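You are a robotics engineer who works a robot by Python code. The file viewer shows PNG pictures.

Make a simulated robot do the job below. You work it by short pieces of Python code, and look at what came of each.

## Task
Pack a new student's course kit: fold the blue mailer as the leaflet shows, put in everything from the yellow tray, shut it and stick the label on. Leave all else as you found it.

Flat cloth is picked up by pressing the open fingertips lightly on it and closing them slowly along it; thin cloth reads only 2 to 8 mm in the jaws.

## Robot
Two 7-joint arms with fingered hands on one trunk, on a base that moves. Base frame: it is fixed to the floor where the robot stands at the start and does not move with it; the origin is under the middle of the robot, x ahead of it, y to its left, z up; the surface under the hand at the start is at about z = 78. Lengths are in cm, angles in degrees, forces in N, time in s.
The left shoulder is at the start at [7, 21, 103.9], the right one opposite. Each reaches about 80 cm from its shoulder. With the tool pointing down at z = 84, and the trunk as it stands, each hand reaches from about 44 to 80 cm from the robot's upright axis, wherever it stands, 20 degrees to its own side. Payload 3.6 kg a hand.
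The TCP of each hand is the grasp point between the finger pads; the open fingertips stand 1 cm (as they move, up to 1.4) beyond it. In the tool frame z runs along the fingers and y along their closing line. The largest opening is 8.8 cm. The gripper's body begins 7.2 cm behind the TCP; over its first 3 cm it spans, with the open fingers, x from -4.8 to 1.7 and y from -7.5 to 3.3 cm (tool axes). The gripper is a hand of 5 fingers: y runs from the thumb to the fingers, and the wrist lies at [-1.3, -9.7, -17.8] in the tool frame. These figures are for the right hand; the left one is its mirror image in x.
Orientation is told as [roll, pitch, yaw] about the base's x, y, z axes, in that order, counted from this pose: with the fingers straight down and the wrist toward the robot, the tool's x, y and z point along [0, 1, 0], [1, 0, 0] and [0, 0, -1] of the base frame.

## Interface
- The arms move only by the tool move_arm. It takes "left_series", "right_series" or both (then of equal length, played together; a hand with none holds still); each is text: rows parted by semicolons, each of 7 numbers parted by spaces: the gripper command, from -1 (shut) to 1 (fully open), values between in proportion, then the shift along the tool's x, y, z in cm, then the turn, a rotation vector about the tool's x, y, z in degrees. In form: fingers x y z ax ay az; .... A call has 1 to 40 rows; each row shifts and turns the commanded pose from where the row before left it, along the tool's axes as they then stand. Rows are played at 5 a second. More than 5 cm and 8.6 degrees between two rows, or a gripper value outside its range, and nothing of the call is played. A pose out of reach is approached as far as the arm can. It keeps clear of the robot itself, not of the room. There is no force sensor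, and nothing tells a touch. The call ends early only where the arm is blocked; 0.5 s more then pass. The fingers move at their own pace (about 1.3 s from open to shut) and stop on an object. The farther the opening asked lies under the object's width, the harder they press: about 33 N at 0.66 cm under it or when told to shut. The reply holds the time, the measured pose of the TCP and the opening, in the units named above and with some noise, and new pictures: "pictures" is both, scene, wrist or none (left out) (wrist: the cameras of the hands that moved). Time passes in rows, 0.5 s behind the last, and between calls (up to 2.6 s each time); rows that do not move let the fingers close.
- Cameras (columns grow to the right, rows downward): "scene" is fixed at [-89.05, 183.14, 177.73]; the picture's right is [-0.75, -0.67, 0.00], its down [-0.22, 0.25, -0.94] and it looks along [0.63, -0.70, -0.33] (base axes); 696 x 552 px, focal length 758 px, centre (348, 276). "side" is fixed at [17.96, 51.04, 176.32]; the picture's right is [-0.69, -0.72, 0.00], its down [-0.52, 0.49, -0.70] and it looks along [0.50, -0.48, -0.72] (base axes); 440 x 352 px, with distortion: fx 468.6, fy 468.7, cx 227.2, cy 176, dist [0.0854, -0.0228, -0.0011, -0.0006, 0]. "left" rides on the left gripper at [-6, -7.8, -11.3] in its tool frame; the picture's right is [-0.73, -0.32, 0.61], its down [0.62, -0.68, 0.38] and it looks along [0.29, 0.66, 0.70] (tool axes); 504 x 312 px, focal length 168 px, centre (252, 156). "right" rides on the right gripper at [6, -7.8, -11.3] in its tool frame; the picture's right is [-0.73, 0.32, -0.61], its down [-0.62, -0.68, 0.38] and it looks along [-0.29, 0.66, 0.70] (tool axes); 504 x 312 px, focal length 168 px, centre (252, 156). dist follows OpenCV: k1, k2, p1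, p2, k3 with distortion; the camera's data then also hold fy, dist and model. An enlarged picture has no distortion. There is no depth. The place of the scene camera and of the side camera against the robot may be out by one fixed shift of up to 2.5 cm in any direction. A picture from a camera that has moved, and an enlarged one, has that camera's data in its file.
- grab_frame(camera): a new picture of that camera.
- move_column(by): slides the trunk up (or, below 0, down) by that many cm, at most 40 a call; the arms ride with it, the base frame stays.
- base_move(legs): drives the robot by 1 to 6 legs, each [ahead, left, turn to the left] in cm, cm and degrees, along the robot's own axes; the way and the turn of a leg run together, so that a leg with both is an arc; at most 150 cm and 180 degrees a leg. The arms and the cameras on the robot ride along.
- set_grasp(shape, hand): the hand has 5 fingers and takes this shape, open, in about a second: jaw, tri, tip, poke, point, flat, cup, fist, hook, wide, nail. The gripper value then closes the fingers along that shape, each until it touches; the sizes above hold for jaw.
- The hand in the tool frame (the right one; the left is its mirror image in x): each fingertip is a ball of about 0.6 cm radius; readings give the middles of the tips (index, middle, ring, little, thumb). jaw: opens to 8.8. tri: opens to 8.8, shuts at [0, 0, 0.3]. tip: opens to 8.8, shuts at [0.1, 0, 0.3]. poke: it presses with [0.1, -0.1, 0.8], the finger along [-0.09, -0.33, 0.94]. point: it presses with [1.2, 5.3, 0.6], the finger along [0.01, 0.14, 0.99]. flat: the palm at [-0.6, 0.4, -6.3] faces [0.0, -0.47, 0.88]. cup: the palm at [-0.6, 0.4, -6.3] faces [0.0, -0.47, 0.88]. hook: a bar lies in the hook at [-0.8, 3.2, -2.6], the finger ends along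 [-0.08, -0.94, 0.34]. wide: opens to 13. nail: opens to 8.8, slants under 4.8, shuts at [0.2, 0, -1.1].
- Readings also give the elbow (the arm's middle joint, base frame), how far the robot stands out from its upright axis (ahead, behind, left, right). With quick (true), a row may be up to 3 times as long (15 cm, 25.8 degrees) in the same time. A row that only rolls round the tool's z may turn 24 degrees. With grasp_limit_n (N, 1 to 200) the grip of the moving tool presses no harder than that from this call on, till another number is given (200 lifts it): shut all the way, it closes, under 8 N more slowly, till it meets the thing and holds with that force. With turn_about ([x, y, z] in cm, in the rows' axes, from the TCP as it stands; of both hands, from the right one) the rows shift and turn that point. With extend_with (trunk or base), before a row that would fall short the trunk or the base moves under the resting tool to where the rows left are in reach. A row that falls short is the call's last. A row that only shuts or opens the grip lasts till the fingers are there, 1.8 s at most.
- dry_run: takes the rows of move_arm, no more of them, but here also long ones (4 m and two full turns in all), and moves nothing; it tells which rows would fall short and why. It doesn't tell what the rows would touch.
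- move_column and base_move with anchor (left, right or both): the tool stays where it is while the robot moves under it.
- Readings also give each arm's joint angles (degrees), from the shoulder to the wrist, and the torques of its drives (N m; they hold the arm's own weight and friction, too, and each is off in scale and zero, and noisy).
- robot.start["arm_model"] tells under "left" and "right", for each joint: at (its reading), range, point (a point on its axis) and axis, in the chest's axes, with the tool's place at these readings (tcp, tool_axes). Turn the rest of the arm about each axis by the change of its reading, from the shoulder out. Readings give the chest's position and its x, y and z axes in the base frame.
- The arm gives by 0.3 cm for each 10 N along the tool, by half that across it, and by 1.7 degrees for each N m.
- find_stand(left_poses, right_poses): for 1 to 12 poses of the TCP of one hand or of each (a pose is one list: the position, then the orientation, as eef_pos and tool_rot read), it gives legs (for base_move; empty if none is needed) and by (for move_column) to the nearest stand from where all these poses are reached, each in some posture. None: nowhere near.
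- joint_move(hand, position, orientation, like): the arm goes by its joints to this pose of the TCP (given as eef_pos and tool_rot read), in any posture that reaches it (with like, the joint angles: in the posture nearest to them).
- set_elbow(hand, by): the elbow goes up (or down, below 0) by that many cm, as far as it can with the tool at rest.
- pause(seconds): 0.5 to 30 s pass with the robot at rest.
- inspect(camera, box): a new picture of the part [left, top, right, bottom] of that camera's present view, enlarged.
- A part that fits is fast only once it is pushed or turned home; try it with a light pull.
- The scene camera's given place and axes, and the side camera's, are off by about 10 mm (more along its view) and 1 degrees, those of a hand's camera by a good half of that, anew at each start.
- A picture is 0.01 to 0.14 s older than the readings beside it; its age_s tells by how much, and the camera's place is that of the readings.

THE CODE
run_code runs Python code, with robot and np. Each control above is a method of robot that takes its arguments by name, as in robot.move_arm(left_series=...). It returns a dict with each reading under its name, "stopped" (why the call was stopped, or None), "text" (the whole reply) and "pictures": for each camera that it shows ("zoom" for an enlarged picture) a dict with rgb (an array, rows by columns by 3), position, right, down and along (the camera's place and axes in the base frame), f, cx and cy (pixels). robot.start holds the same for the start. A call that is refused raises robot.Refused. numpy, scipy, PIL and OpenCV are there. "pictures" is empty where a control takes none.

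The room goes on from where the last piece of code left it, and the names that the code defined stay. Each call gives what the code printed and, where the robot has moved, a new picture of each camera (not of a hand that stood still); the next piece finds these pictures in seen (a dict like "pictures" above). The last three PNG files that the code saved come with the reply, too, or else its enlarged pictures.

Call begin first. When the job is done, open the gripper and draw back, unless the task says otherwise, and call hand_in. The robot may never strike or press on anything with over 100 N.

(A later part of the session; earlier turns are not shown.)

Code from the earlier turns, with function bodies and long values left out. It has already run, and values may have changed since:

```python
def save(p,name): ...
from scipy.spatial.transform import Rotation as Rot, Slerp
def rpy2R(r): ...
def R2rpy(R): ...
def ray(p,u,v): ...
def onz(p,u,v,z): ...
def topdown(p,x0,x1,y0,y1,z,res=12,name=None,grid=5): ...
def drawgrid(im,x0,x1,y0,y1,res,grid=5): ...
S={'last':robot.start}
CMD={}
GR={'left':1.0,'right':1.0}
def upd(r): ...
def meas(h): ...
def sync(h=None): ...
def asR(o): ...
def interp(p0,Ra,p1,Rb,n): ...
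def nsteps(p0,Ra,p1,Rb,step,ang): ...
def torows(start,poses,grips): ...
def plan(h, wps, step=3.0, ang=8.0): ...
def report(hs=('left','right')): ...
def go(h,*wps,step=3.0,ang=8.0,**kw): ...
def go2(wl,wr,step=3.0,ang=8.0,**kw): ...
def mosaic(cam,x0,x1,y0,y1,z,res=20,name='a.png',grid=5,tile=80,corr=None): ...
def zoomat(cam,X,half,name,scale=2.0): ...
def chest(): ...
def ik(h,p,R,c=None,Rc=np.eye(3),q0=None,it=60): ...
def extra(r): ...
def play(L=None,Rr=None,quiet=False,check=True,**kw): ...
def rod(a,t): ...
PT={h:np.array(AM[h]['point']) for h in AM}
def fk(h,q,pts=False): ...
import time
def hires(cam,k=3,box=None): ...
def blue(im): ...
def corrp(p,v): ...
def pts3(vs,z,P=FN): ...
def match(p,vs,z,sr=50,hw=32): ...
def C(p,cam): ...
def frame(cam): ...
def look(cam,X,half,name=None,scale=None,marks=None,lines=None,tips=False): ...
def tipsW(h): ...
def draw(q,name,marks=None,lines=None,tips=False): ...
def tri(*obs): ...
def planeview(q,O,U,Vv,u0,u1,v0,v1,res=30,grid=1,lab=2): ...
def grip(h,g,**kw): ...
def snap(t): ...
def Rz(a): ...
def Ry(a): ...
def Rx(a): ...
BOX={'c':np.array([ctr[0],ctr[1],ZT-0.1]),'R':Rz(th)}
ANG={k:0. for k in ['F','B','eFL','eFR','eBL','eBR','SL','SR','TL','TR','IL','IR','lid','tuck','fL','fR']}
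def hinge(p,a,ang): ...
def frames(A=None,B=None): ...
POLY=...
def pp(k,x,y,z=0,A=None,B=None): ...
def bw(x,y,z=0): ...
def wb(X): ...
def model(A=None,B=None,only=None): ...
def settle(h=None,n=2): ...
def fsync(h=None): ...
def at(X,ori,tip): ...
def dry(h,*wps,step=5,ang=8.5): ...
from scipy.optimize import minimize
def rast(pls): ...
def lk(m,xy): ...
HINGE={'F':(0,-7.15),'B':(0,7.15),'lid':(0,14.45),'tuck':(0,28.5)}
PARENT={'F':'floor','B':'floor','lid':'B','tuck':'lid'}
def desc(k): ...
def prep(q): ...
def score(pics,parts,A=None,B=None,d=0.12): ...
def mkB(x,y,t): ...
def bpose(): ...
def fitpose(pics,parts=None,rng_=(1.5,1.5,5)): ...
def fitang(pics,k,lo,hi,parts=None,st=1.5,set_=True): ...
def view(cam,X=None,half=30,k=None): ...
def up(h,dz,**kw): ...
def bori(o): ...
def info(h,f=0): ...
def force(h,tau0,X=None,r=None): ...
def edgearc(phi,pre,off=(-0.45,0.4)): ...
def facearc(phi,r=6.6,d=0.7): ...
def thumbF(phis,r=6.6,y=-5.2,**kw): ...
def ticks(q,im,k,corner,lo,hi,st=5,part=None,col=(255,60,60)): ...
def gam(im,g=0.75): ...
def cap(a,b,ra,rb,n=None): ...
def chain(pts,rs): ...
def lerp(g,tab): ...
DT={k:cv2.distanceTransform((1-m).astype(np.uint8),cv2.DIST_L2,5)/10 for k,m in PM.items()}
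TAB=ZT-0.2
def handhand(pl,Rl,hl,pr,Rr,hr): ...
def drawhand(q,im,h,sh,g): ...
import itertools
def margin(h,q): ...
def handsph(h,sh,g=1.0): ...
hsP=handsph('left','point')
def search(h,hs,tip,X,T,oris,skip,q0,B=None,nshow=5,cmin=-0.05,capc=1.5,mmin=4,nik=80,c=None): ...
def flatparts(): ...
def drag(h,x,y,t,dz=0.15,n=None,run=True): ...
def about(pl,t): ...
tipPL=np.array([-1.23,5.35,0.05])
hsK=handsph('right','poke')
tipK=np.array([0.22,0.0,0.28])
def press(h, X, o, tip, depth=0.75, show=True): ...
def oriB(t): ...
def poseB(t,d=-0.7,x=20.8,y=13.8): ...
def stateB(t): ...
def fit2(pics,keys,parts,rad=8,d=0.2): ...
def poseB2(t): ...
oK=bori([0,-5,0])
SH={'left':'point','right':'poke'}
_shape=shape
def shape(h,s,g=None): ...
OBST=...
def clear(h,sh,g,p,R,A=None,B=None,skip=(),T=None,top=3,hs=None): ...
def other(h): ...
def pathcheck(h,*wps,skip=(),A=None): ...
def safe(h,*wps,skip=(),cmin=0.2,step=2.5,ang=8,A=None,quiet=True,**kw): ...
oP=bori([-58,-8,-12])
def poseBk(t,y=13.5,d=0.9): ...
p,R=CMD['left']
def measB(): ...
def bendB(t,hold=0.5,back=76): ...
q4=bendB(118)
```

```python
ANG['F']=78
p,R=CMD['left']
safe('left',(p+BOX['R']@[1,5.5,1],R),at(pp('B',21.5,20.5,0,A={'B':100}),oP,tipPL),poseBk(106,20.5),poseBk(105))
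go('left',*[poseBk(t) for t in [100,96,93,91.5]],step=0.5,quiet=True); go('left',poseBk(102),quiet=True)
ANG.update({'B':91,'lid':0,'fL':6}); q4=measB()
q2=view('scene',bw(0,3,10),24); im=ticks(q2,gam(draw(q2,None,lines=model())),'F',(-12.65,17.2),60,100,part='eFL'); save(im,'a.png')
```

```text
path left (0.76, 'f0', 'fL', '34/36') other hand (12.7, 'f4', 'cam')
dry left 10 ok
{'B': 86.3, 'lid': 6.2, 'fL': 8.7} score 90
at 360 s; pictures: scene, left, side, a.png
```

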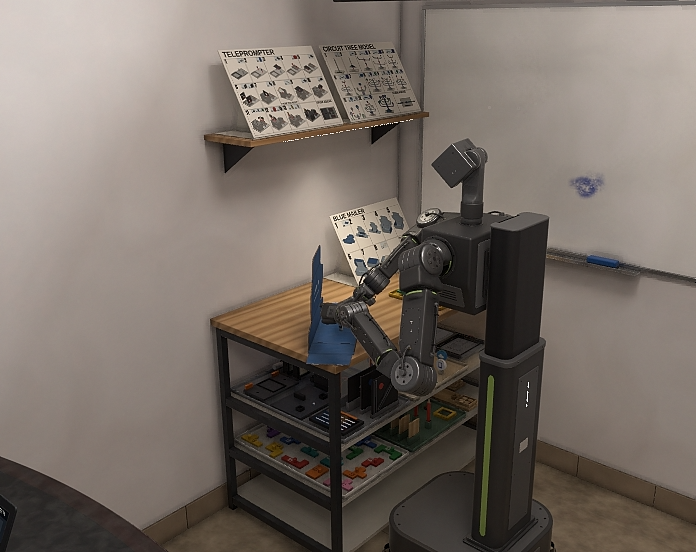

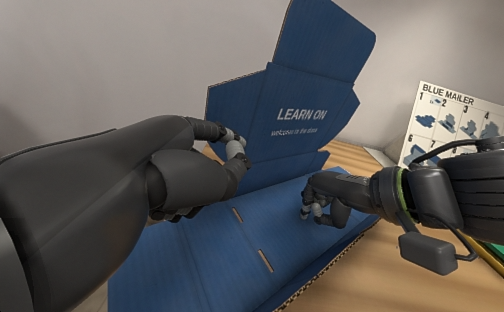

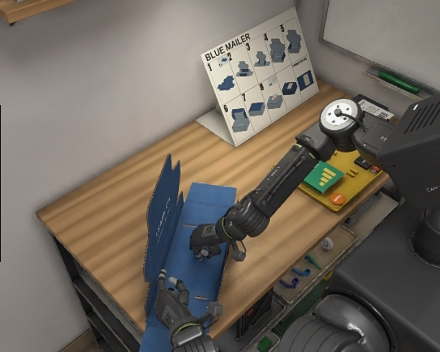

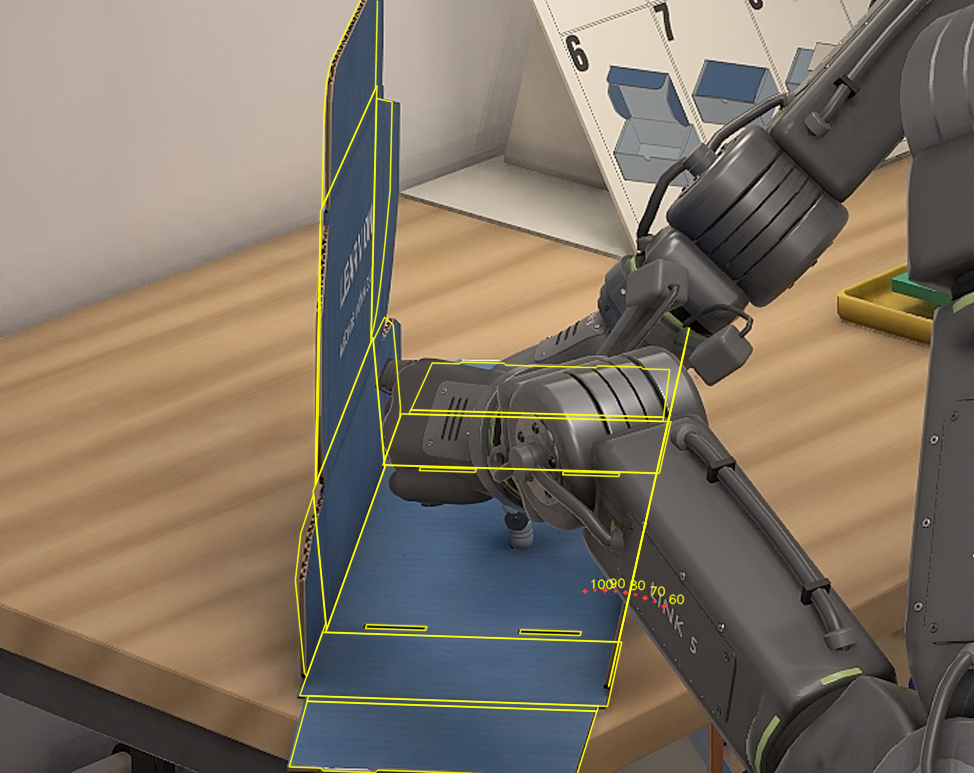

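```python
ANG.update({'B':88,'lid':4,'fL':8,'fR':4,'eBL':3,'eBR':3,'eFL':3,'eFR':3})
for h in ['left','right']:
    P=PT[h]; print(np.linalg.norm(P[3]-P[1]),np.linalg.norm(P[5]-P[3]),np.linalg.norm(P[5]-P[1]))
def reach(h,p,R,c=None):
    # rough: margin in degrees at the wrist, best over sensible elbow places; <0 is out
    c=chest()[0] if c is None else c; sg=1 if h=='left' else -1
    sh=c+[6.72,sg*21.02,0]; W=p+R@[1.3*sg,-9.75,-17.75]; ax=R@[0,0.605,0.796]
    d=W-sh; L=np.linalg.norm(d); a,b=30.9,29.3
    if L>58.0 or L<26: return -10.
    u=d/L; x=(a*a-b*b+L*L)/(2*L); r_=np.sqrt(max(a*a-x*x,0))
    dn=np.array([0,0,-1.]); dn=dn-u*(dn@u); dn/=np.linalg.norm(dn); ou=np.cross(u,dn); ou*=np.sign(ou[1]*sg+1e-9)
    t=np.radians(np.arange(15,150,10))[:,None]; E=sh+u*x+r_*(np.cos(t)*dn+np.sin(t)*ou)
    f=(W-E)/b; return float(78-np.degrees(np.arccos(np.clip(f@ax,-1,1))).min())
def sweep(h,sh,g,tip,states,pt,oris,skip,cmin=0.0,capc=1.0,B=None,wrot=0.02,useother=True,maxstep=40):
    # states: list of angle dicts; pt(T)-> ball centre. DP over orientations (box-relative rpy)
    hs=handsph(h,sh,g); Rb=(B or BOX)['R']; Rs=[Rb@rpy2R(o) for o in oris]; o_=other(h); ho=handsph(o_,SH[o_],GR[o_])
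    Q=Rot.from_matrix(Rs).as_quat(); D=2*np.degrees(np.arccos(np.clip(abs(Q@Q.T),0,1)))
    cost=None; back=[]; inf=[]
    for A in states:
        T=frames(A,B); X=pt(T); c=np.full(len(Rs),1e6); I={}
        for i,R in enumerate(Rs):
            p=X-R@tip; m=reach(h,p,R)
            if m<0: continue
            cl=clear(h,None,None,p,R,T=T,skip=skip,hs=hs)
            if cl[0][0]<cmin: continue
            if useother and handhand(p,R,hs,*CMD[o_],ho)[0]<1.5: continue
            c[i]=-min(cl[0][0],capc)-0.3*min(cl[1][0],capc+.5)-min(m,25)/50; I[i]=(cl[:2],round(m))
        inf.append(I)
        if not I: print('none feasible at',A); return None
        if cost is None: cost=c
        else:
            M=cost[:,None]+wrot*D+1e4*(D>maxstep); back.append(M.argmin(0)); cost=M.min(0)+c
    i=int(cost.argmin()); seq=[i]
    for b in back[::-1]: i=int(b[i]); seq.append(i)
    seq=seq[::-1]
    for A,i,I in zip(states,seq,inf): print('  ',A,oris[i],I.get(i))
    return [oris[i] for i in seq]
def mir(o): return (-o[0],o[1],-o[2])
OL=list(itertools.product([-75,-60,-45,-30,-15,0,15],[-30,-15,0,15,30],[-105,-90,-75,-60,-45,-30,-15,0,20]))
OR=[mir(o) for o in OL]
TIP={'point':np.array([1.23,5.35,0.05]),'poke':np.array([0.22,0.0,0.28])}
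def tipof(h,s): return TIP[s]*([-1,1,1] if h=='left' else 1)
def earpt(k,z=3.2,r=5.7,d=-0.7):
    sx=-1 if k[1]=='F' else 1; sy=1 if k[2]=='L' else -1
    return lambda T:(T[k]@[sx*(7.15+z),sy*(10.5+r),d,1])[:3]
t0=time.time()
for k,h,O in [('eBL','left',OL),('eBR','right',OR)]:
    print(k); sweep(h,'point',1,tipof(h,'point'),[{k:a} for a in [0,35,70,100,130]],earpt(k),O,[('t0',k)],useother=False)
print(time.time()-t0)
```

```text
30.824032831542343 29.266393696525032 37.33517912103811
30.81882217087473 29.271533953655382 37.255663998914315
eBL
   {'eBL': 0} (-60, 30, -30) ([(0.27, 'f0', 'eBL'), (2.47, 'f3', 'IL')], 53)
   {'eBL': 35} (-60, 30, -30) ([(0.52, 'f0', 'eBL'), (2.53, 'f3', 'IL')], 60)
   {'eBL': 70} (-60, 30, -30) ([(0.59, 'f0', 'eBL'), (2.62, 'f3', 'IL')], 67)
   {'eBL': 100} (-60, 30, -30) ([(0.47, 'f0', 'eBL'), (2.64, 'f3', 'SL')], 70)
   {'eBL': 130} (-60, 30, -30) ([(0.23, 'f0', 'eBL'), (1.51, 'palm', 'fL')], 71)
eBR
none feasible at {'eBR': 0}
1.930774211883545
at 360 s; pictures: none, as the robot has not moved
```

```python
def measure(keys,parts=None,cams=('left','right','side'),rad=8):
    qs=[view(c) if c in('left','right') else view(c,bw(0,0,6),26) for c in cams]
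    fit2(qs,keys,parts or sorted(set(sum([desc(k) for k in keys],[]))),rad=rad); return qs
oE=bori([-60,30,-30]); pt=earpt('eBL')
def poseE(k,a,o,tip,**kw): return at(earpt(k,**kw)(frames({k:a})),o,tip)
safe('left',poseBk(104,21),at(bw(6,24,14),bori([-60,15,-25]),tipPL),at(bw(9,22,5),oE,tipPL),poseE('eBL',-6,oE,tipPL))
go('left',*[poseE('eBL',a,oE,tipPL) for a in range(5,131,10)],poseE('eBL',131,oE,tipPL),step=1.0,quiet=True); info('left')
ANG['eBL']=128; qs=measure(['eBL','B'],['eBL','B'])
go('left',*[poseE('eBL',a,oE,tipPL) for a in [120,110,100,90,80,70]],step=0.7,quiet=True)
ANG['eBL']=96; qs2=measure(['eBL','B'],['eBL','B'])
save(np.vstack([draw(qs[1],None,lines=model()),draw(qs2[1],None,lines=model())]),'a.png')
```

```text
path left (0.85, 't0', 'eBL', '42/42') other hand (13.7, 'f4', 'cam')
dry left 10 ok
left err [ 0.12 -0.    0.21] tip [2.37 7.43 3.65] [-1.13, 5.05, 0.01] tau [7.67, 6.05, 4.8, 2.07, 0.31, 0.65, -0.02]
{'eBL': 129.2, 'B': 91.2} score 34
{'eBL': 88.3, 'B': 90.1} score 47
at 373 s; pictures: scene, left, side, a.png
```

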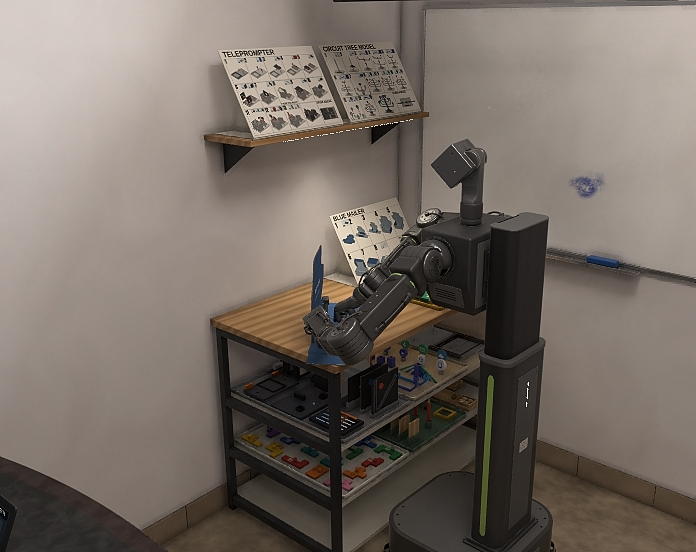

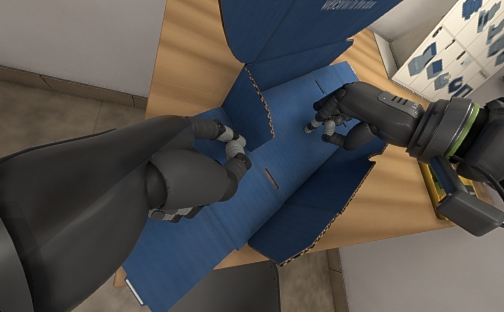

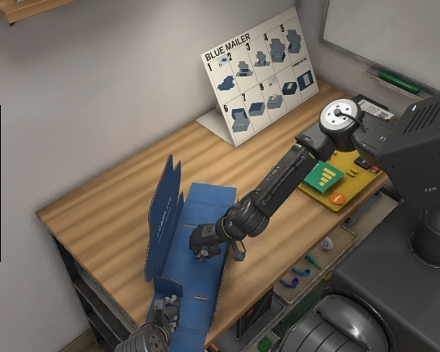

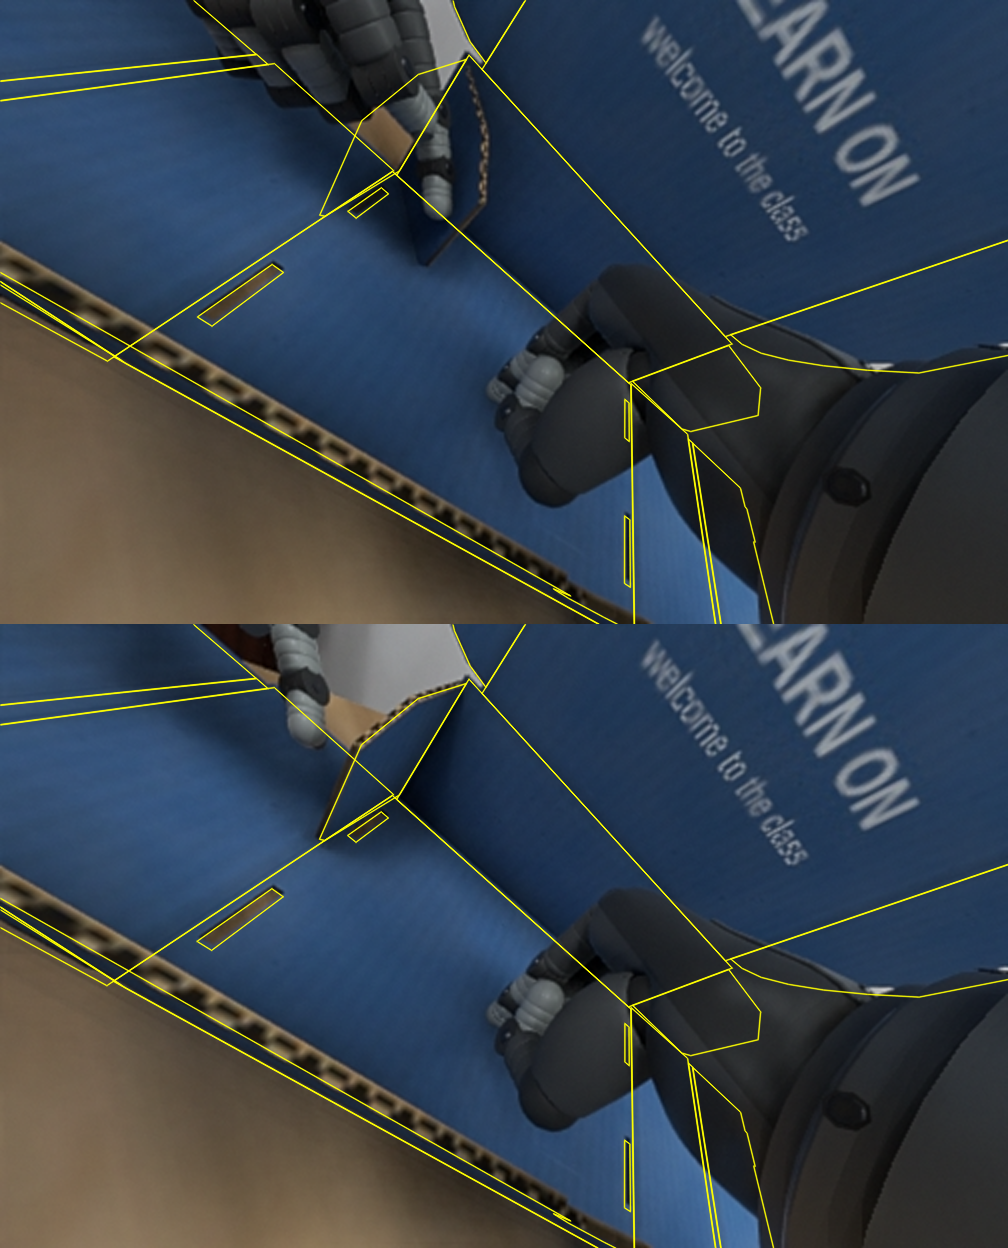

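```python
print(clear('left','point',1,*poseE('eBL',137,oE,tipPL),A={'eBL':137},skip=[('t0','eBL')]),handhand(*poseE('eBL',137,oE,tipPL),hsP,*CMD['right'],hsK))
go('left',*[poseE('eBL',a,oE,tipPL) for a in [85,95,105,115,125,132,136]],step=1.0,quiet=True); upd(robot.pause(seconds=0.5))
go('left',*[poseE('eBL',a,oE,tipPL) for a in [128,120,110,100,90,80]],step=0.7,quiet=True)
ANG['eBL']=95; qs=measure(['eBL','B'],['eBL','B']); ANG['F']=81; fit2(qs,['F','eFL'],['F','eFL','eFR'],rad=4)
save(draw(qs[0],None,lines=model()),'a.png')
for sh in ['point','poke']:
    print(sh); sweep('left',sh,1,tipof('left',sh),[{'eFL':a,'F':89} for a in [0,35,70,100,135]],earpt('eFL',z=3.5),OL,[('t0','eFL')])
```

```text
[(0.15, 'f0', 'eBL'), (1.0, 'palm', 'fL'), (1.86, 'f0', 'B')] (5.8, 't0', 'f0')
{'eBL': 101.3, 'B': 89.3} score 42
{'F': 81.3, 'eFL': 0.5} score 41
point
   {'eFL': 0, 'F': 89} (-15, -30, -60) ([(0.02, 'f0', 'eFL'), (2.17, 'f2', 'IL')], 73)
   {'eFL': 35, 'F': 89} (-15, -30, -60) ([(0.31, 'f0', 'eFL'), (2.14, 'f1', 'IL')], 73)
   {'eFL': 70, 'F': 89} (-15, -30, -60) ([(0.49, 'f0', 'eFL'), (2.18, 'f1', 'IL')], 76)
   {'eFL': 100, 'F': 89} (-15, -30, -60) ([(0.5, 'f0', 'eFL'), (1.65, 't0', 'eBL')], 74)
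   {'eFL': 135, 'F': 89} (-15, -30, -60) ([(0.35, 'f0', 'eFL'), (1.86, 'f4', 'F')], 69)
poke
   {'eFL': 0, 'F': 89} (-60, -30, 20) ([(0.01, 'f0', 'eFL'), (2.8, 'f3', 'IL')], 12)
   {'eFL': 35, 'F': 89} (-60, -30, 20) ([(0.33, 'f0', 'eFL'), (1.95, 'f3', 'IL')], 28)
   {'eFL': 70, 'F': 89} (-60, -30, 20) ([(0.53, 'f0', 'eFL'), (1.99, 'f3', 'SL')], 32)
   {'eFL': 100, 'F': 89} (-60, 0, 20) ([(0.66, 'f0', 'eFL'), (1.66, 't0', 'eBL')], 30)
   {'eFL': 135, 'F': 89} (-45, 30, 20) ([(0.71, 'f0', 'eFL'), (0.99, 'f0', 'eBL')], 30)
at 379 s; pictures: scene, left, side, a.png
```

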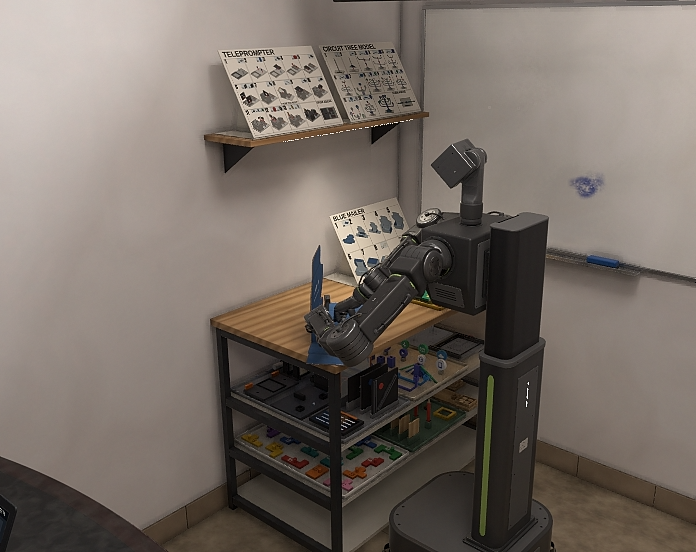

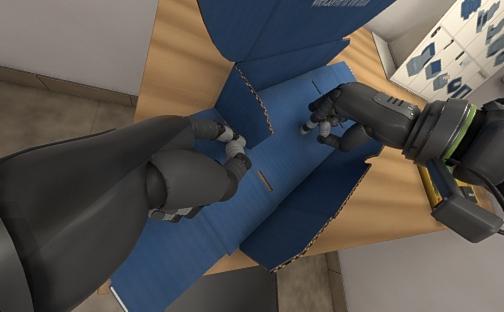

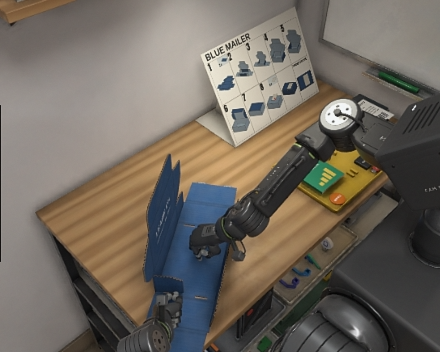

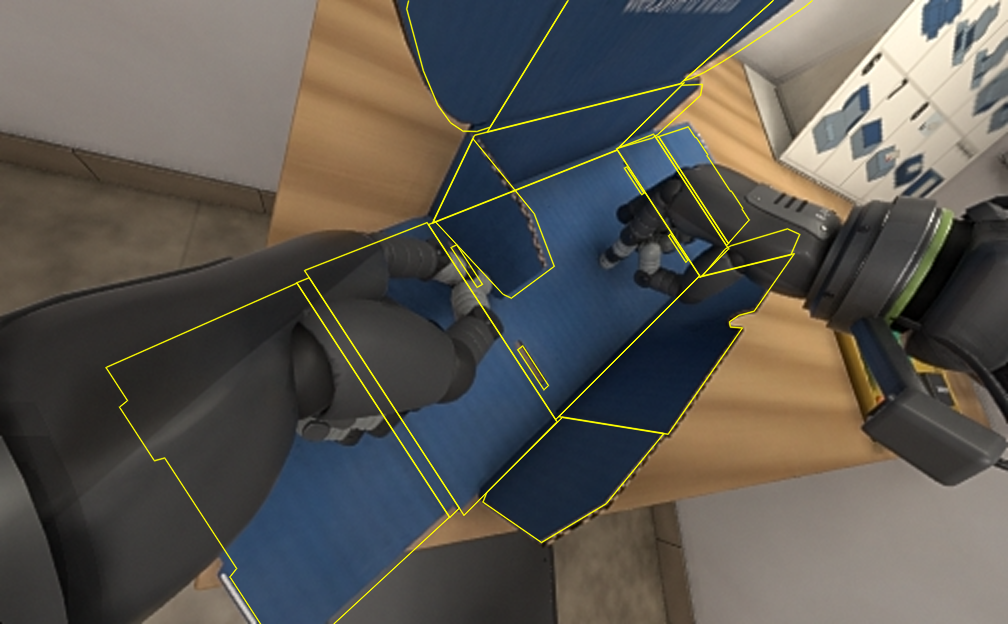

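```python
ANG.update({'eBL':97,'eFL':2})
def unpress(h,dz=1.5): go(h,(CMD[h][0]+[0,0,dz],None),step=0.6,quiet=True)
SKF=[('t0 f0','floor table')]
for o in [(0,0,0),(0,5,0),(10,0,10),(10,5,20)]:
    print(o,clear('right','poke',1,*at(bw(2.4,-3.5,0.7),bori(o),tipK),A={'F':133},skip=SKF,top=4))
oK=bori([10,0,10]); unpress('right',2); safe('right',at(bw(2.4,-3.5,2),oK,tipK),skip=SKF); press('right',bw(2.4,-3.5,0.6),oK,tipK,depth=0.85)
ptF=lambda T:(T['F']@[-13.5,8.3,-0.7,1])[:3]
sweep('left','point',1,tipPL,[{'F':a} for a in [78,95,115,133]],ptF,OL,[('t0','F')])
```

```text
(0, 0, 0) [(0.82, 'f4', 'F'), (0.83, 'f1', 'B'), (1.14, 'palm', 'lid'), (2.5, 'f4', 'floor')]
(0, 5, 0) [(0.52, 'palm', 'lid'), (0.59, 'f1', 'B'), (1.21, 'f4', 'F'), (2.23, 'palm', 'fR')]
(10, 0, 10) [(0.6, 'f1', 'B'), (0.88, 'f4', 'F'), (0.88, 'palm', 'lid'), (1.55, 'palm', 'fR')]
(10, 5, 20) [(-0.2, 'palm', 'lid'), (-0.13, 'palm', 'B'), (1.13, 'palm', 'fR'), (1.42, 'f4', 'F')]
path right (0.62, 'f1', 'B', '8/8') other hand (11.1, 'f4', 't0')
dry right 2 ok
right err [0.04 0.02 0.91] tip [ 2.21 -3.64  0.81] [0.16, -0.25, 0.12] tau [6.4, 1.23, -1.85, -0.59, -0.12, -1.56, -0.24]
   {'F': 78} (15, 30, -105) ([(0.01, 'f0', 'F'), (1.58, 't0', 'eFL')], 46)
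   {'F': 95} (15, 30, -105) ([(0.2, 'f0', 'F'), (1.58, 't0', 'eFL')], 47)
   {'F': 115} (15, 30, -105) ([(0.41, 'f0', 'F'), (1.58, 't0', 'eFL')], 48)
   {'F': 133} (15, 30, -105) ([(0.55, 'f0', 'F'), (1.58, 't0', 'eFL')], 49)
at 385 s; pictures: scene, right, side
```

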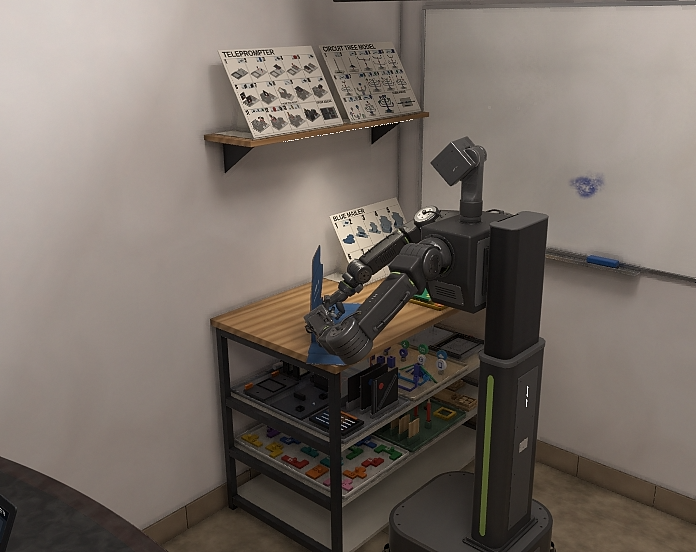

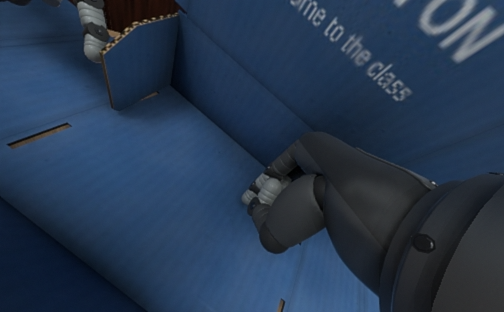

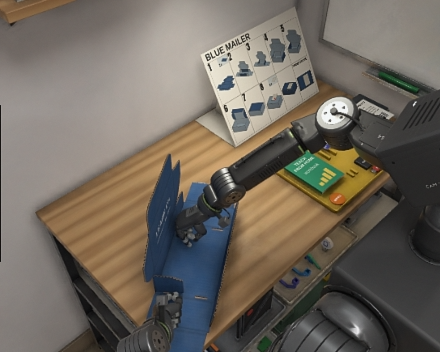

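```python
for o in [(-15,-30,-60),(-30,-20,-60),(-30,-10,-50),(-20,0,-50),(-30,0,-40),(-40,0,-30),(0,0,-70)]:
    s=''
    for a in [78,105,133]:
        p,R=at(ptF(frames({'F':a})),bori(o),tipPL); q,e=ik('left',p,R,q0=[40,70,-60,120,90,-30,20])
        s+=' | %s hh%.1f e%.1f m%.0f'%(clear('left','point',1,p,R,A={'F':a},skip=[('t0','F')])[0],handhand(p,R,hsP,*CMD['right'],hsK)[0],e,margin('left',q))
    print(o,s)
```

```text
(-15, -30, -60)  | (-0.73, 'f1', 'eFL') hh10.3 e0.0 m9 | (-0.71, 'f2', 'eFL') hh9.8 e0.0 m12 | (-0.63, 'f2', 'eFL') hh10.9 e0.0 m18
(-30, -20, -60)  | (-0.74, 'f1', 'eFL') hh10.3 e0.0 m12 | (-0.73, 'f1', 'eFL') hh9.8 e0.0 m16 | (-0.54, 'f1', 'eFL') hh10.9 e0.0 m23
(-30, -10, -50)  | (-0.75, 'f1', 'eFL') hh10.3 e0.0 m4 | (-0.53, 'f2', 'eFL') hh9.8 e0.0 m8 | (-0.12, 'f2', 'eFL') hh10.9 e0.0 m14
(-20, 0, -50)  | (-0.34, 'f0', 'F') hh10.1 e0.0 m0 | (0.05, 'f0', 'F') hh9.7 e0.0 m4 | (0.32, 'f0', 'F') hh10.8 e0.0 m10
(-30, 0, -40)  | (-0.46, 'f0', 'F') hh10.3 e0.1 m0 | (0.03, 'f0', 'F') hh9.8 e0.0 m3 | (0.28, 'f0', 'F') hh11.0 e0.0 m9
(-40, 0, -30)  | (-0.39, 'f0', 'F') hh10.3 e0.0 m0 | (0.04, 'f0', 'F') hh9.8 e0.0 m3 | (0.16, 'f3', 'eFL') hh10.9 e0.0 m9
(0, 0, -70)  | (-0.14, 'f0', 'F') hh9.7 e0.0 m0 | (0.17, 'f0', 'F') hh9.3 e0.0 m4 | (0.44, 'f0', 'F') hh10.2 e0.0 m10
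at 385 s; pictures: none, as the robot has not moved
```

```python
unpress('right',2)
p,R=CMD['left']
safe('left',(p+BOX['R']@[0,4,2],R),(p+BOX['R']@[0,4,9],R))
r=upd(robot.move_column(by=5,anchor='both')); print(r['stopped'],extra(r)); report(); sync()
press('right',bw(2.4,-3.5,0.7),oK,tipK,depth=0.75)
oF=bori([-5,0,-68]); ptF=lambda T:(T['F']@[-13.7,8.3,-0.75,1])[:3]
def poseF(a): return at(ptF(frames({'F':a})),oF,tipPL)
safe('left',at(bw(-6,12,13),oF,tipPL),at(bw(-9.6,8.3,11),oF,tipPL),poseF(75),cmin=0.1)
go('left',*[poseF(a) for a in range(83,132,8)],step=1.0,quiet=True); upd(robot.pause(seconds=1)); info('left')
ANG['F']=130; qs=measure(['F'],['F','eFL','eFR'],rad=5)
go('left',*[poseF(a) for a in [124,116,108,100,92,85]],step=0.7,quiet=True)
ANG['F']=96; qs=measure(['F'],['F','eFL','eFR'],rad=6); save(draw(qs[0],None,lines=model()),'a.png')
```

```text
path left (2.18, 't0', 'eBL', '1/17') other hand (14.7, 't0', 'f4')
dry left 3 ok
None {}
left pos [57.44 24.55 92.3 ] rpy [-59.9  30.2   6.1] w 8.06 err [ 0.24 -0.21  0.07] aerr 0.3 q [-28, 85, -1, 126, 104, -26, 54]
right pos [74.61  9.02 80.29] rpy [ 9.9 -0.2 46.1] w 0.02 err [-0.21 -0.03  0.03] aerr 0.3 q [82, 11, -120, 73, 83, -19, 27]
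right err [0.06 0.08 0.6 ] tip [ 2.41 -3.61  0.63] [0.12, -0.11, 0.18] tau [9.46, -0.68, 0.9, -0.56, 0.07, -0.65, -0.04]
path left (0.55, 'f0', 'F', '35/35') other hand (8.4, 't0', 'cam')
dry left 13 ['row 10 (row 10: joint 4 at its end (1 is at the shoulder); short by 0.3 cm and 4.0 degrees; another posture of the arm reaches the last pose; with extend_with the robot looks for a place from which the rows are in reach)']
Traceback (most recent call last):
  File "code59", line 9, in <module>
    safe('left',at(bw(-6,12,13),oF,tipPL),at(bw(-9.6,8.3,11),oF,tipPL),poseF(75),cmin=0.1)
    ~~~~^^^^^^^^^^^^^^^^^^^^^^^^^^^^^^^^^^^^^^^^^^^^^^^^^^^^^^^^^^^^^^^^^^^^^^^^^^^^^^^^^^
  File "code51", line 29, in safe
    if not dry(h,*wps): raise RuntimeError('out of reach')
                        ^^^^^^^^^^^^^^^^^^^^^^^^^^^^^^^^^^
RuntimeError: out of reach
at 394 s; pictures: scene, left, side
```

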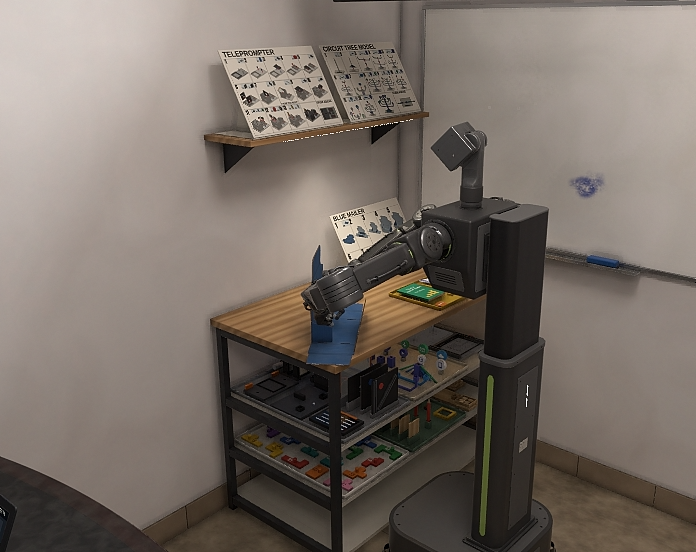

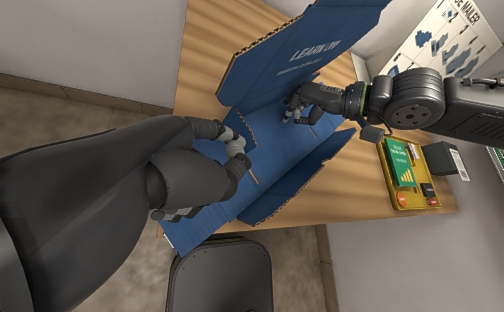

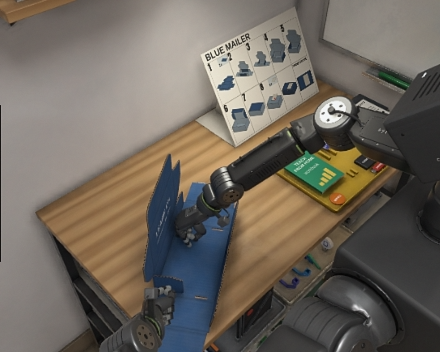

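```python
oF=bori([-5,0,-75])
safe('left',at(bw(-4,13,11),oF,tipPL),at(bw(-7,9,8.8),oF,tipPL),at(bw(-9.6,8.3,8.6),oF,tipPL),poseF(75),cmin=0.1)
go('left',*[poseF(a) for a in range(83,132,8)],step=1.0,quiet=True); upd(robot.pause(seconds=1)); info('left')
ANG['F']=130; qs=measure(['F'],['F','eFL','eFR'],rad=5)
go('left',*[poseF(a) for a in [124,116,108,100,92,85]],step=0.7,quiet=True)
ANG['F']=96; qs=measure(['F'],['F','eFL','eFR'],rad=6); save(draw(qs[0],None,lines=model()),'a.png')
```

```text
path left (0.5, 'f0', 'F', '37/37') other hand (9.0, 'f0', 'cam')
dry left 14 ok
left err [-0.08  0.02  0.05] tip [-3.33  8.43  5.58] [-1.07, 5.32, -0.03] tau [7.08, 6.2, 5.27, 0.96, -0.24, 0.47, 0.09]
{'F': 128.3} score 107
{'F': 93.5} score 27
at 406 s; pictures: scene, left, side, a.png
```

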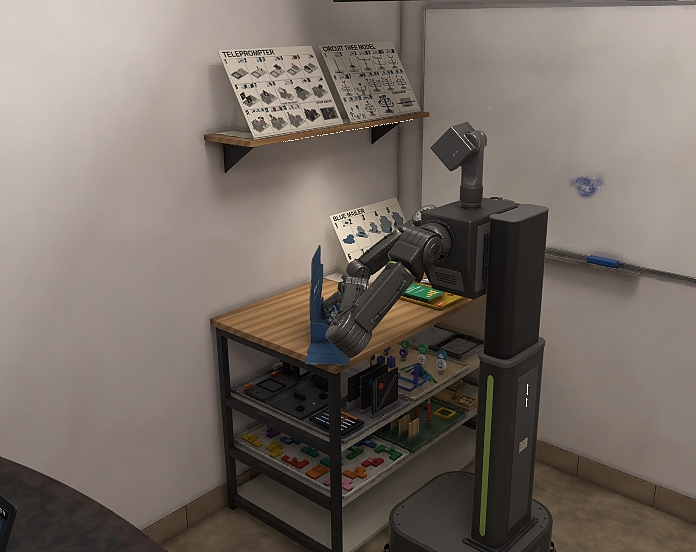

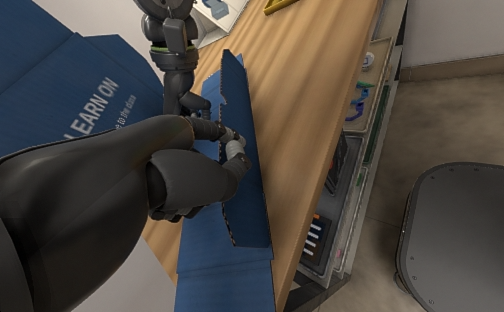

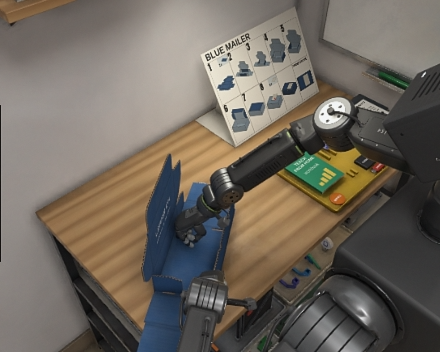

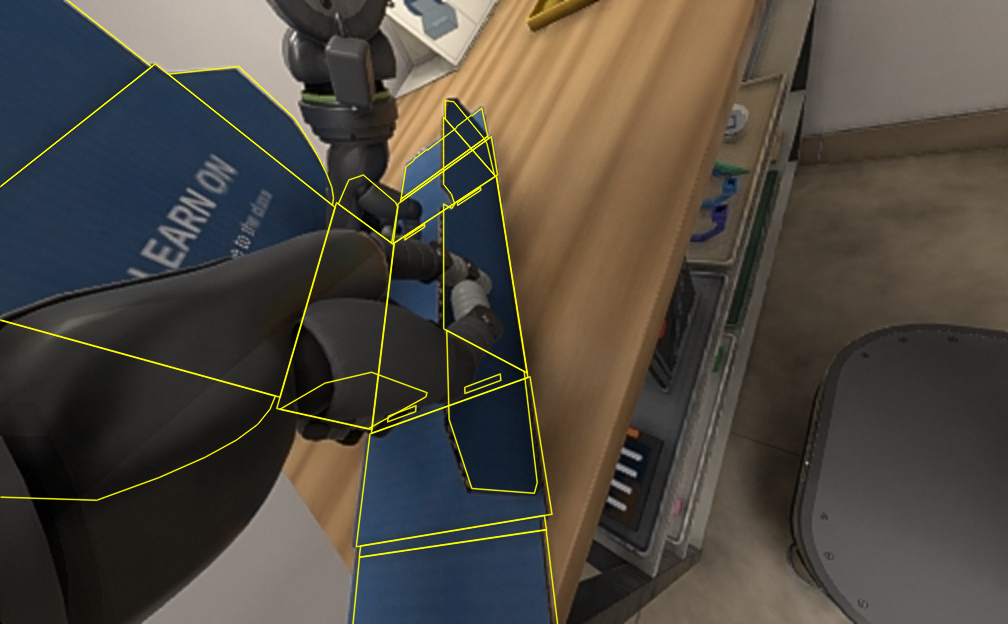

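```python
ANG['F']=94
safe('left',at(bw(-8.3,8.3,8.5),oF,tipPL),at(bw(-5.4,8.3,8.5),oF,tipPL),at(bw(-5.4,8.3,6.7),oF,tipPL),cmin=0.1)
go('left',at(bw(-6.4,8.3,6.7),oF,tipPL),at(bw(-5.6,8.3,6.7),oF,tipPL),at(bw(-5.6,8.3,9),oF,tipPL),step=0.4,quiet=True)
ANG['F']=91; qs=measure(['F'],['F','eFL','eFR'],rad=4)
oE=bori([-15,-30,-60])
print([clear('left','point',1,*poseE('eFL',a,oE,tipPL,z=3.5),A={'eFL':a},skip=[('t0','eFL')])[:2] for a in [0,70,134]],handhand(*poseE('eFL',134,oE,tipPL,z=3.5),hsP,*CMD['right'],hsK))
safe('left',at(bw(-4,16,10),oE,tipPL),at(bw(-4,20.5,9),oE,tipPL),at(bw(-8.6,20.5,5),oE,tipPL),at(bw(-8.8,16.2,3.5),oE,tipPL),cmin=0.1)
dry('left',*[poseE('eFL',a,oE,tipPL,z=3.5) for a in [0,45,90,134]])
```

```text
path left (0.5, 't0', 'F', '6/11') other hand (8.6, 'f0', 'cam')
dry left 3 ok
{'F': 89.1} score 27
[[(0.02, 'f0', 'eFL'), (2.17, 'f2', 'IL')], [(0.49, 'f0', 'eFL'), (2.17, 'f1', 'IL')], [(0.35, 'f0', 'eFL'), (1.95, 'f4', 'F')]] (9.7, 't0', 'f4')
path left (1.07, 't0', 'eFL', '31/33') other hand (9.2, 'f0', 'cam')
dry left 8 ok
dry left 4 ok
at 414 s; pictures: scene, left, side, 678_zoom.png
```

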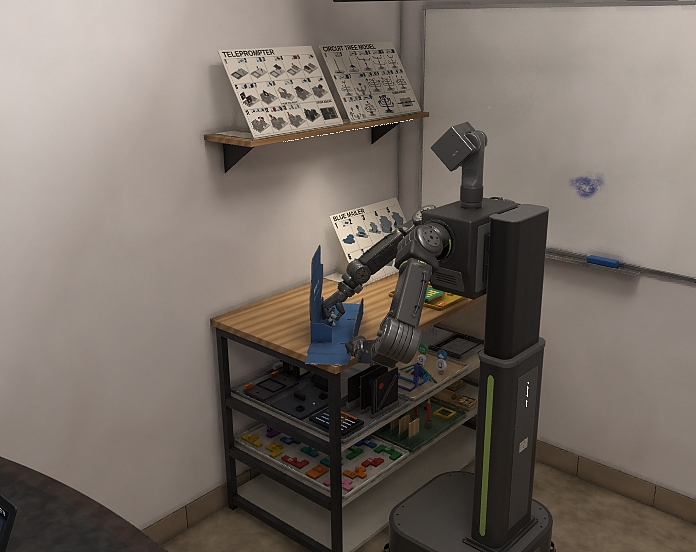

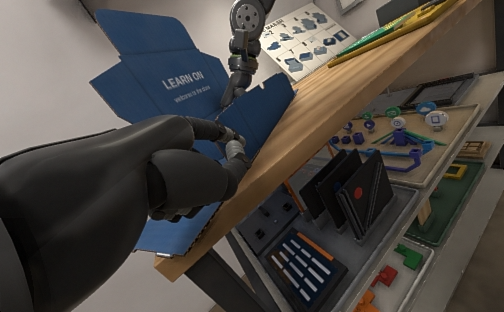

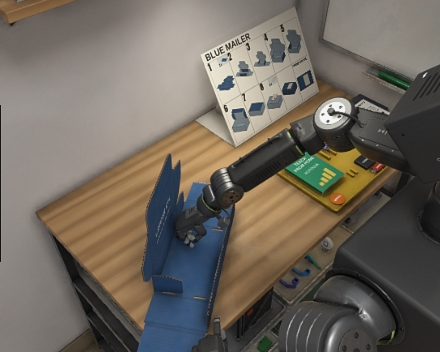

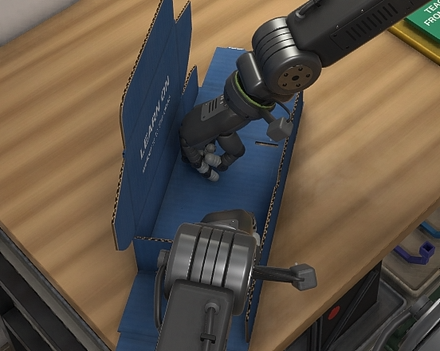

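```python
go('left',*[poseE('eFL',a,oE,tipPL,z=3.5) for a in list(range(0,131,10))+[135]],step=1.0,quiet=True); upd(robot.pause(seconds=1)); info('left')
ANG['eFL']=132; qs=measure(['eFL','F'],['eFL','F'],rad=5)
go('left',*[poseE('eFL',a,oE,tipPL,z=3.5) for a in [128,120,110,100,90,80,70]],step=0.7,quiet=True)
go('left',(CMD['left'][0]+BOX['R']@[0,3,4],None),quiet=True)
ANG['eFL']=95; qs=measure(['eFL','F','eBL','B'],['eFL','F','eBL','B'],rad=5)
q=look('side',bw(0,8,3),12,'a',lines=model(only=['F','eFL','B','eBL','floor']))
```

```text
left err [0.06 0.15 0.08] tip [-2.54  7.3   3.61] [-1.12, 5.14, -0.04] tau [4.28, 5.0, 2.67, 2.85, 0.24, 0.66, -0.02]
{'eFL': 134.9, 'F': 92.4} score 52
{'eFL': 95.4, 'F': 91.3, 'eBL': 100.7, 'B': 85.5} score 82
at 425 s; pictures: scene, left, side, a.png
```

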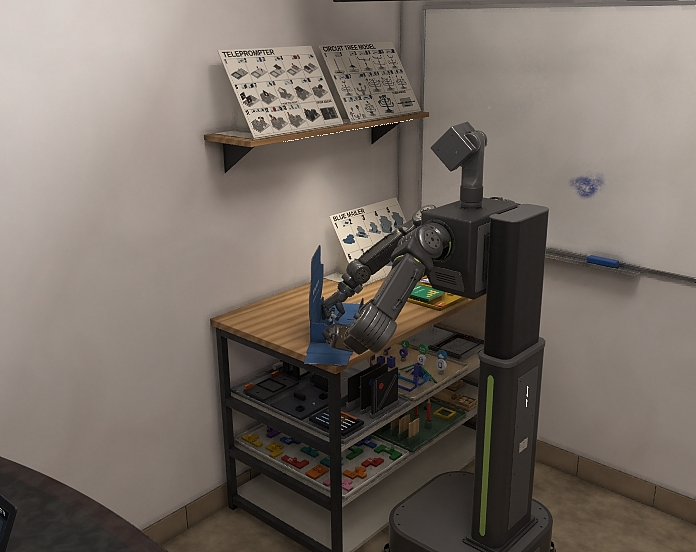

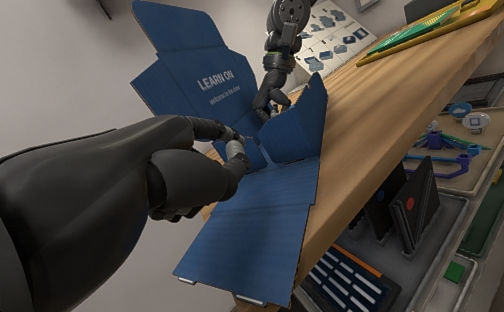

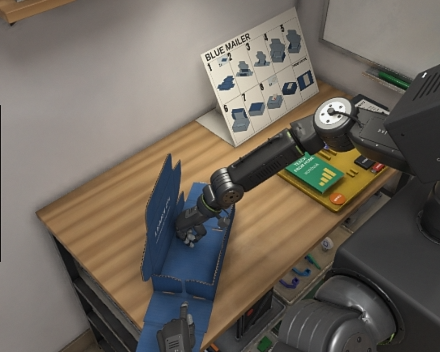

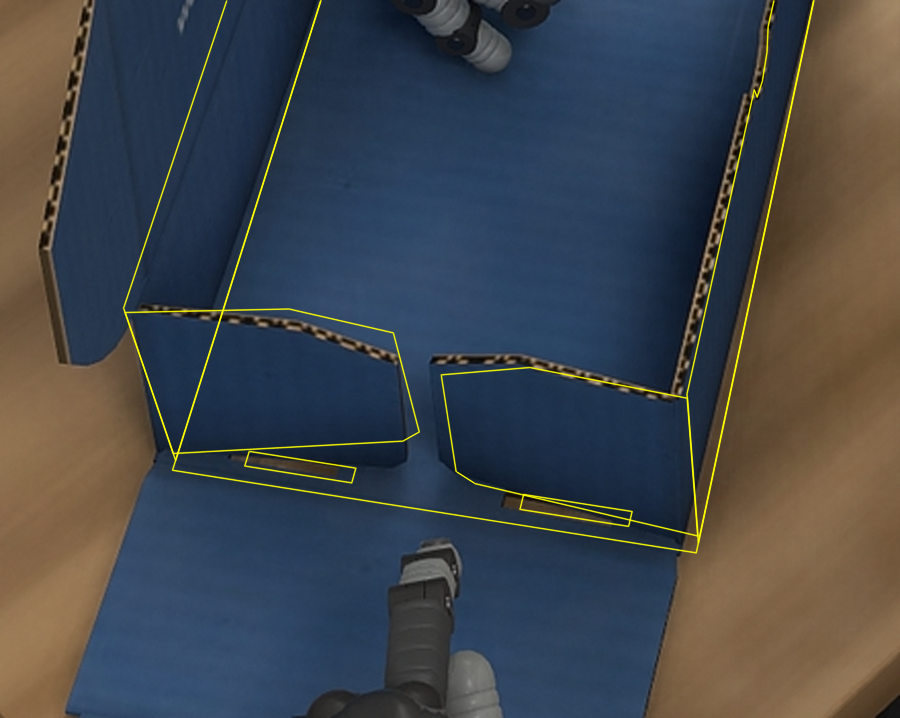

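```python
def fitall(pics,keys,parts=None,pose=True,rad=4,prad=0.4,rounds=((0.35,1),(0.2,.5),(0.1,.25))):
    parts=parts or list(POLY); v=bpose()
    for d,sc in rounds:
        if pose:
            f=lambda w:-score(pics,parts,None,mkB(*w),d)
            s=minimize(f,v,method='Nelder-Mead',options=dict(initial_simplex=np.vstack([v,v+np.diag([prad,prad,prad*3])*sc]),xatol=0.01,fatol=0.1,maxfev=50)); v=s.x; BOX.update(mkB(*v))
        for k in keys:
            ps=[c for c in desc(k) if c in parts]; kids=[c for c in keys if PARENT.get(c)==k and HINGE[c][0]==HINGE[k][0]]
            a=ANG[k]+np.linspace(-1,1,9)*rad*sc*1.5
            sco=[score(pics,ps,{k:x},None,d) for x in a]; ANG[k]=round(float(a[int(np.argmax(sco))]),1)
            for c in kids:
                e=np.linspace(-1,1,7)*rad*sc; sco=[score(pics,ps,{k:ANG[k]+x,c:ANG[c]-1.5*x},None,d) for x in e]; x=e[int(np.argmax(sco))]; ANG[k]=round(float(ANG[k]+x),1); ANG[c]=round(float(ANG[c]-1.5*x),1)
    print('pose',bpose(),{k:ANG[k] for k in keys})
def views(cams=('left','right','side','scene'),X=None,half=28): return [view(c) if c in('left','right') else view(c,bw(0,0,9) if X is None else X,half) for c in cams]
ANG.update({'B':90,'eBL':95,'eFL':96,'F':91,'lid':3})
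qs=views(); fitall(qs,['F','B','eFL','eBL','lid','fL','fR','tuck','eBR','eFR'])
oK=bori([10,0,25]); unpress('right',2); safe('right',at(bw(0,-5.5,2),oK,tipK),skip=SKF); press('right',bw(0,-5.5,0.65),oK,tipK,depth=0.8)
qs=views(); fitall(qs,['F','B','eFL','eBL','lid','fL','fR','tuck','eBR','eFR'],rad=3)
draw(qs[1],'a.png',lines=model()); look('scene',bw(2,10,11),15,'b',lines=model()); print(pp('fL',20.65,16.1),wb(pp('fL',20.65,16.1)),wb(pp('fL',17.5,14)))
```

```text
pose [70.92 10.9  35.6 ] {'F': 88.8, 'B': 89.7, 'eFL': 95.6, 'eBL': 98.0, 'lid': 3.5, 'fL': 6.5, 'fR': 0.6, 'tuck': -0.4, 'eBR': 2.2, 'eFR': -0.4}
path right (1.39, 'f1', 'B', '1/4') other hand (18.8, 'cam', 't0')
dry right 2 ok
right err [-0.06  0.18  0.62] tip [-0.12 -5.45  0.64] [0.21, -0.21, 0.11] tau [6.45, 3.32, -1.98, -2.56, -1.73, -1.09, -0.31]
pose [70.83 10.79 35.12] {'F': 88.5, 'B': 89.2, 'eFL': 95.8, 'eBL': 97.7, 'lid': 2.3, 'fL': 9.0, 'fR': 0.0, 'tuck': 1.9, 'eBR': -0.1, 'eFR': 6.3}
[66.6  27.4  91.74] [ 6.1  16.02 13.47] [ 6.51 13.95 10.33]
at 432 s; pictures: scene, right, side, a.png, b.png
```

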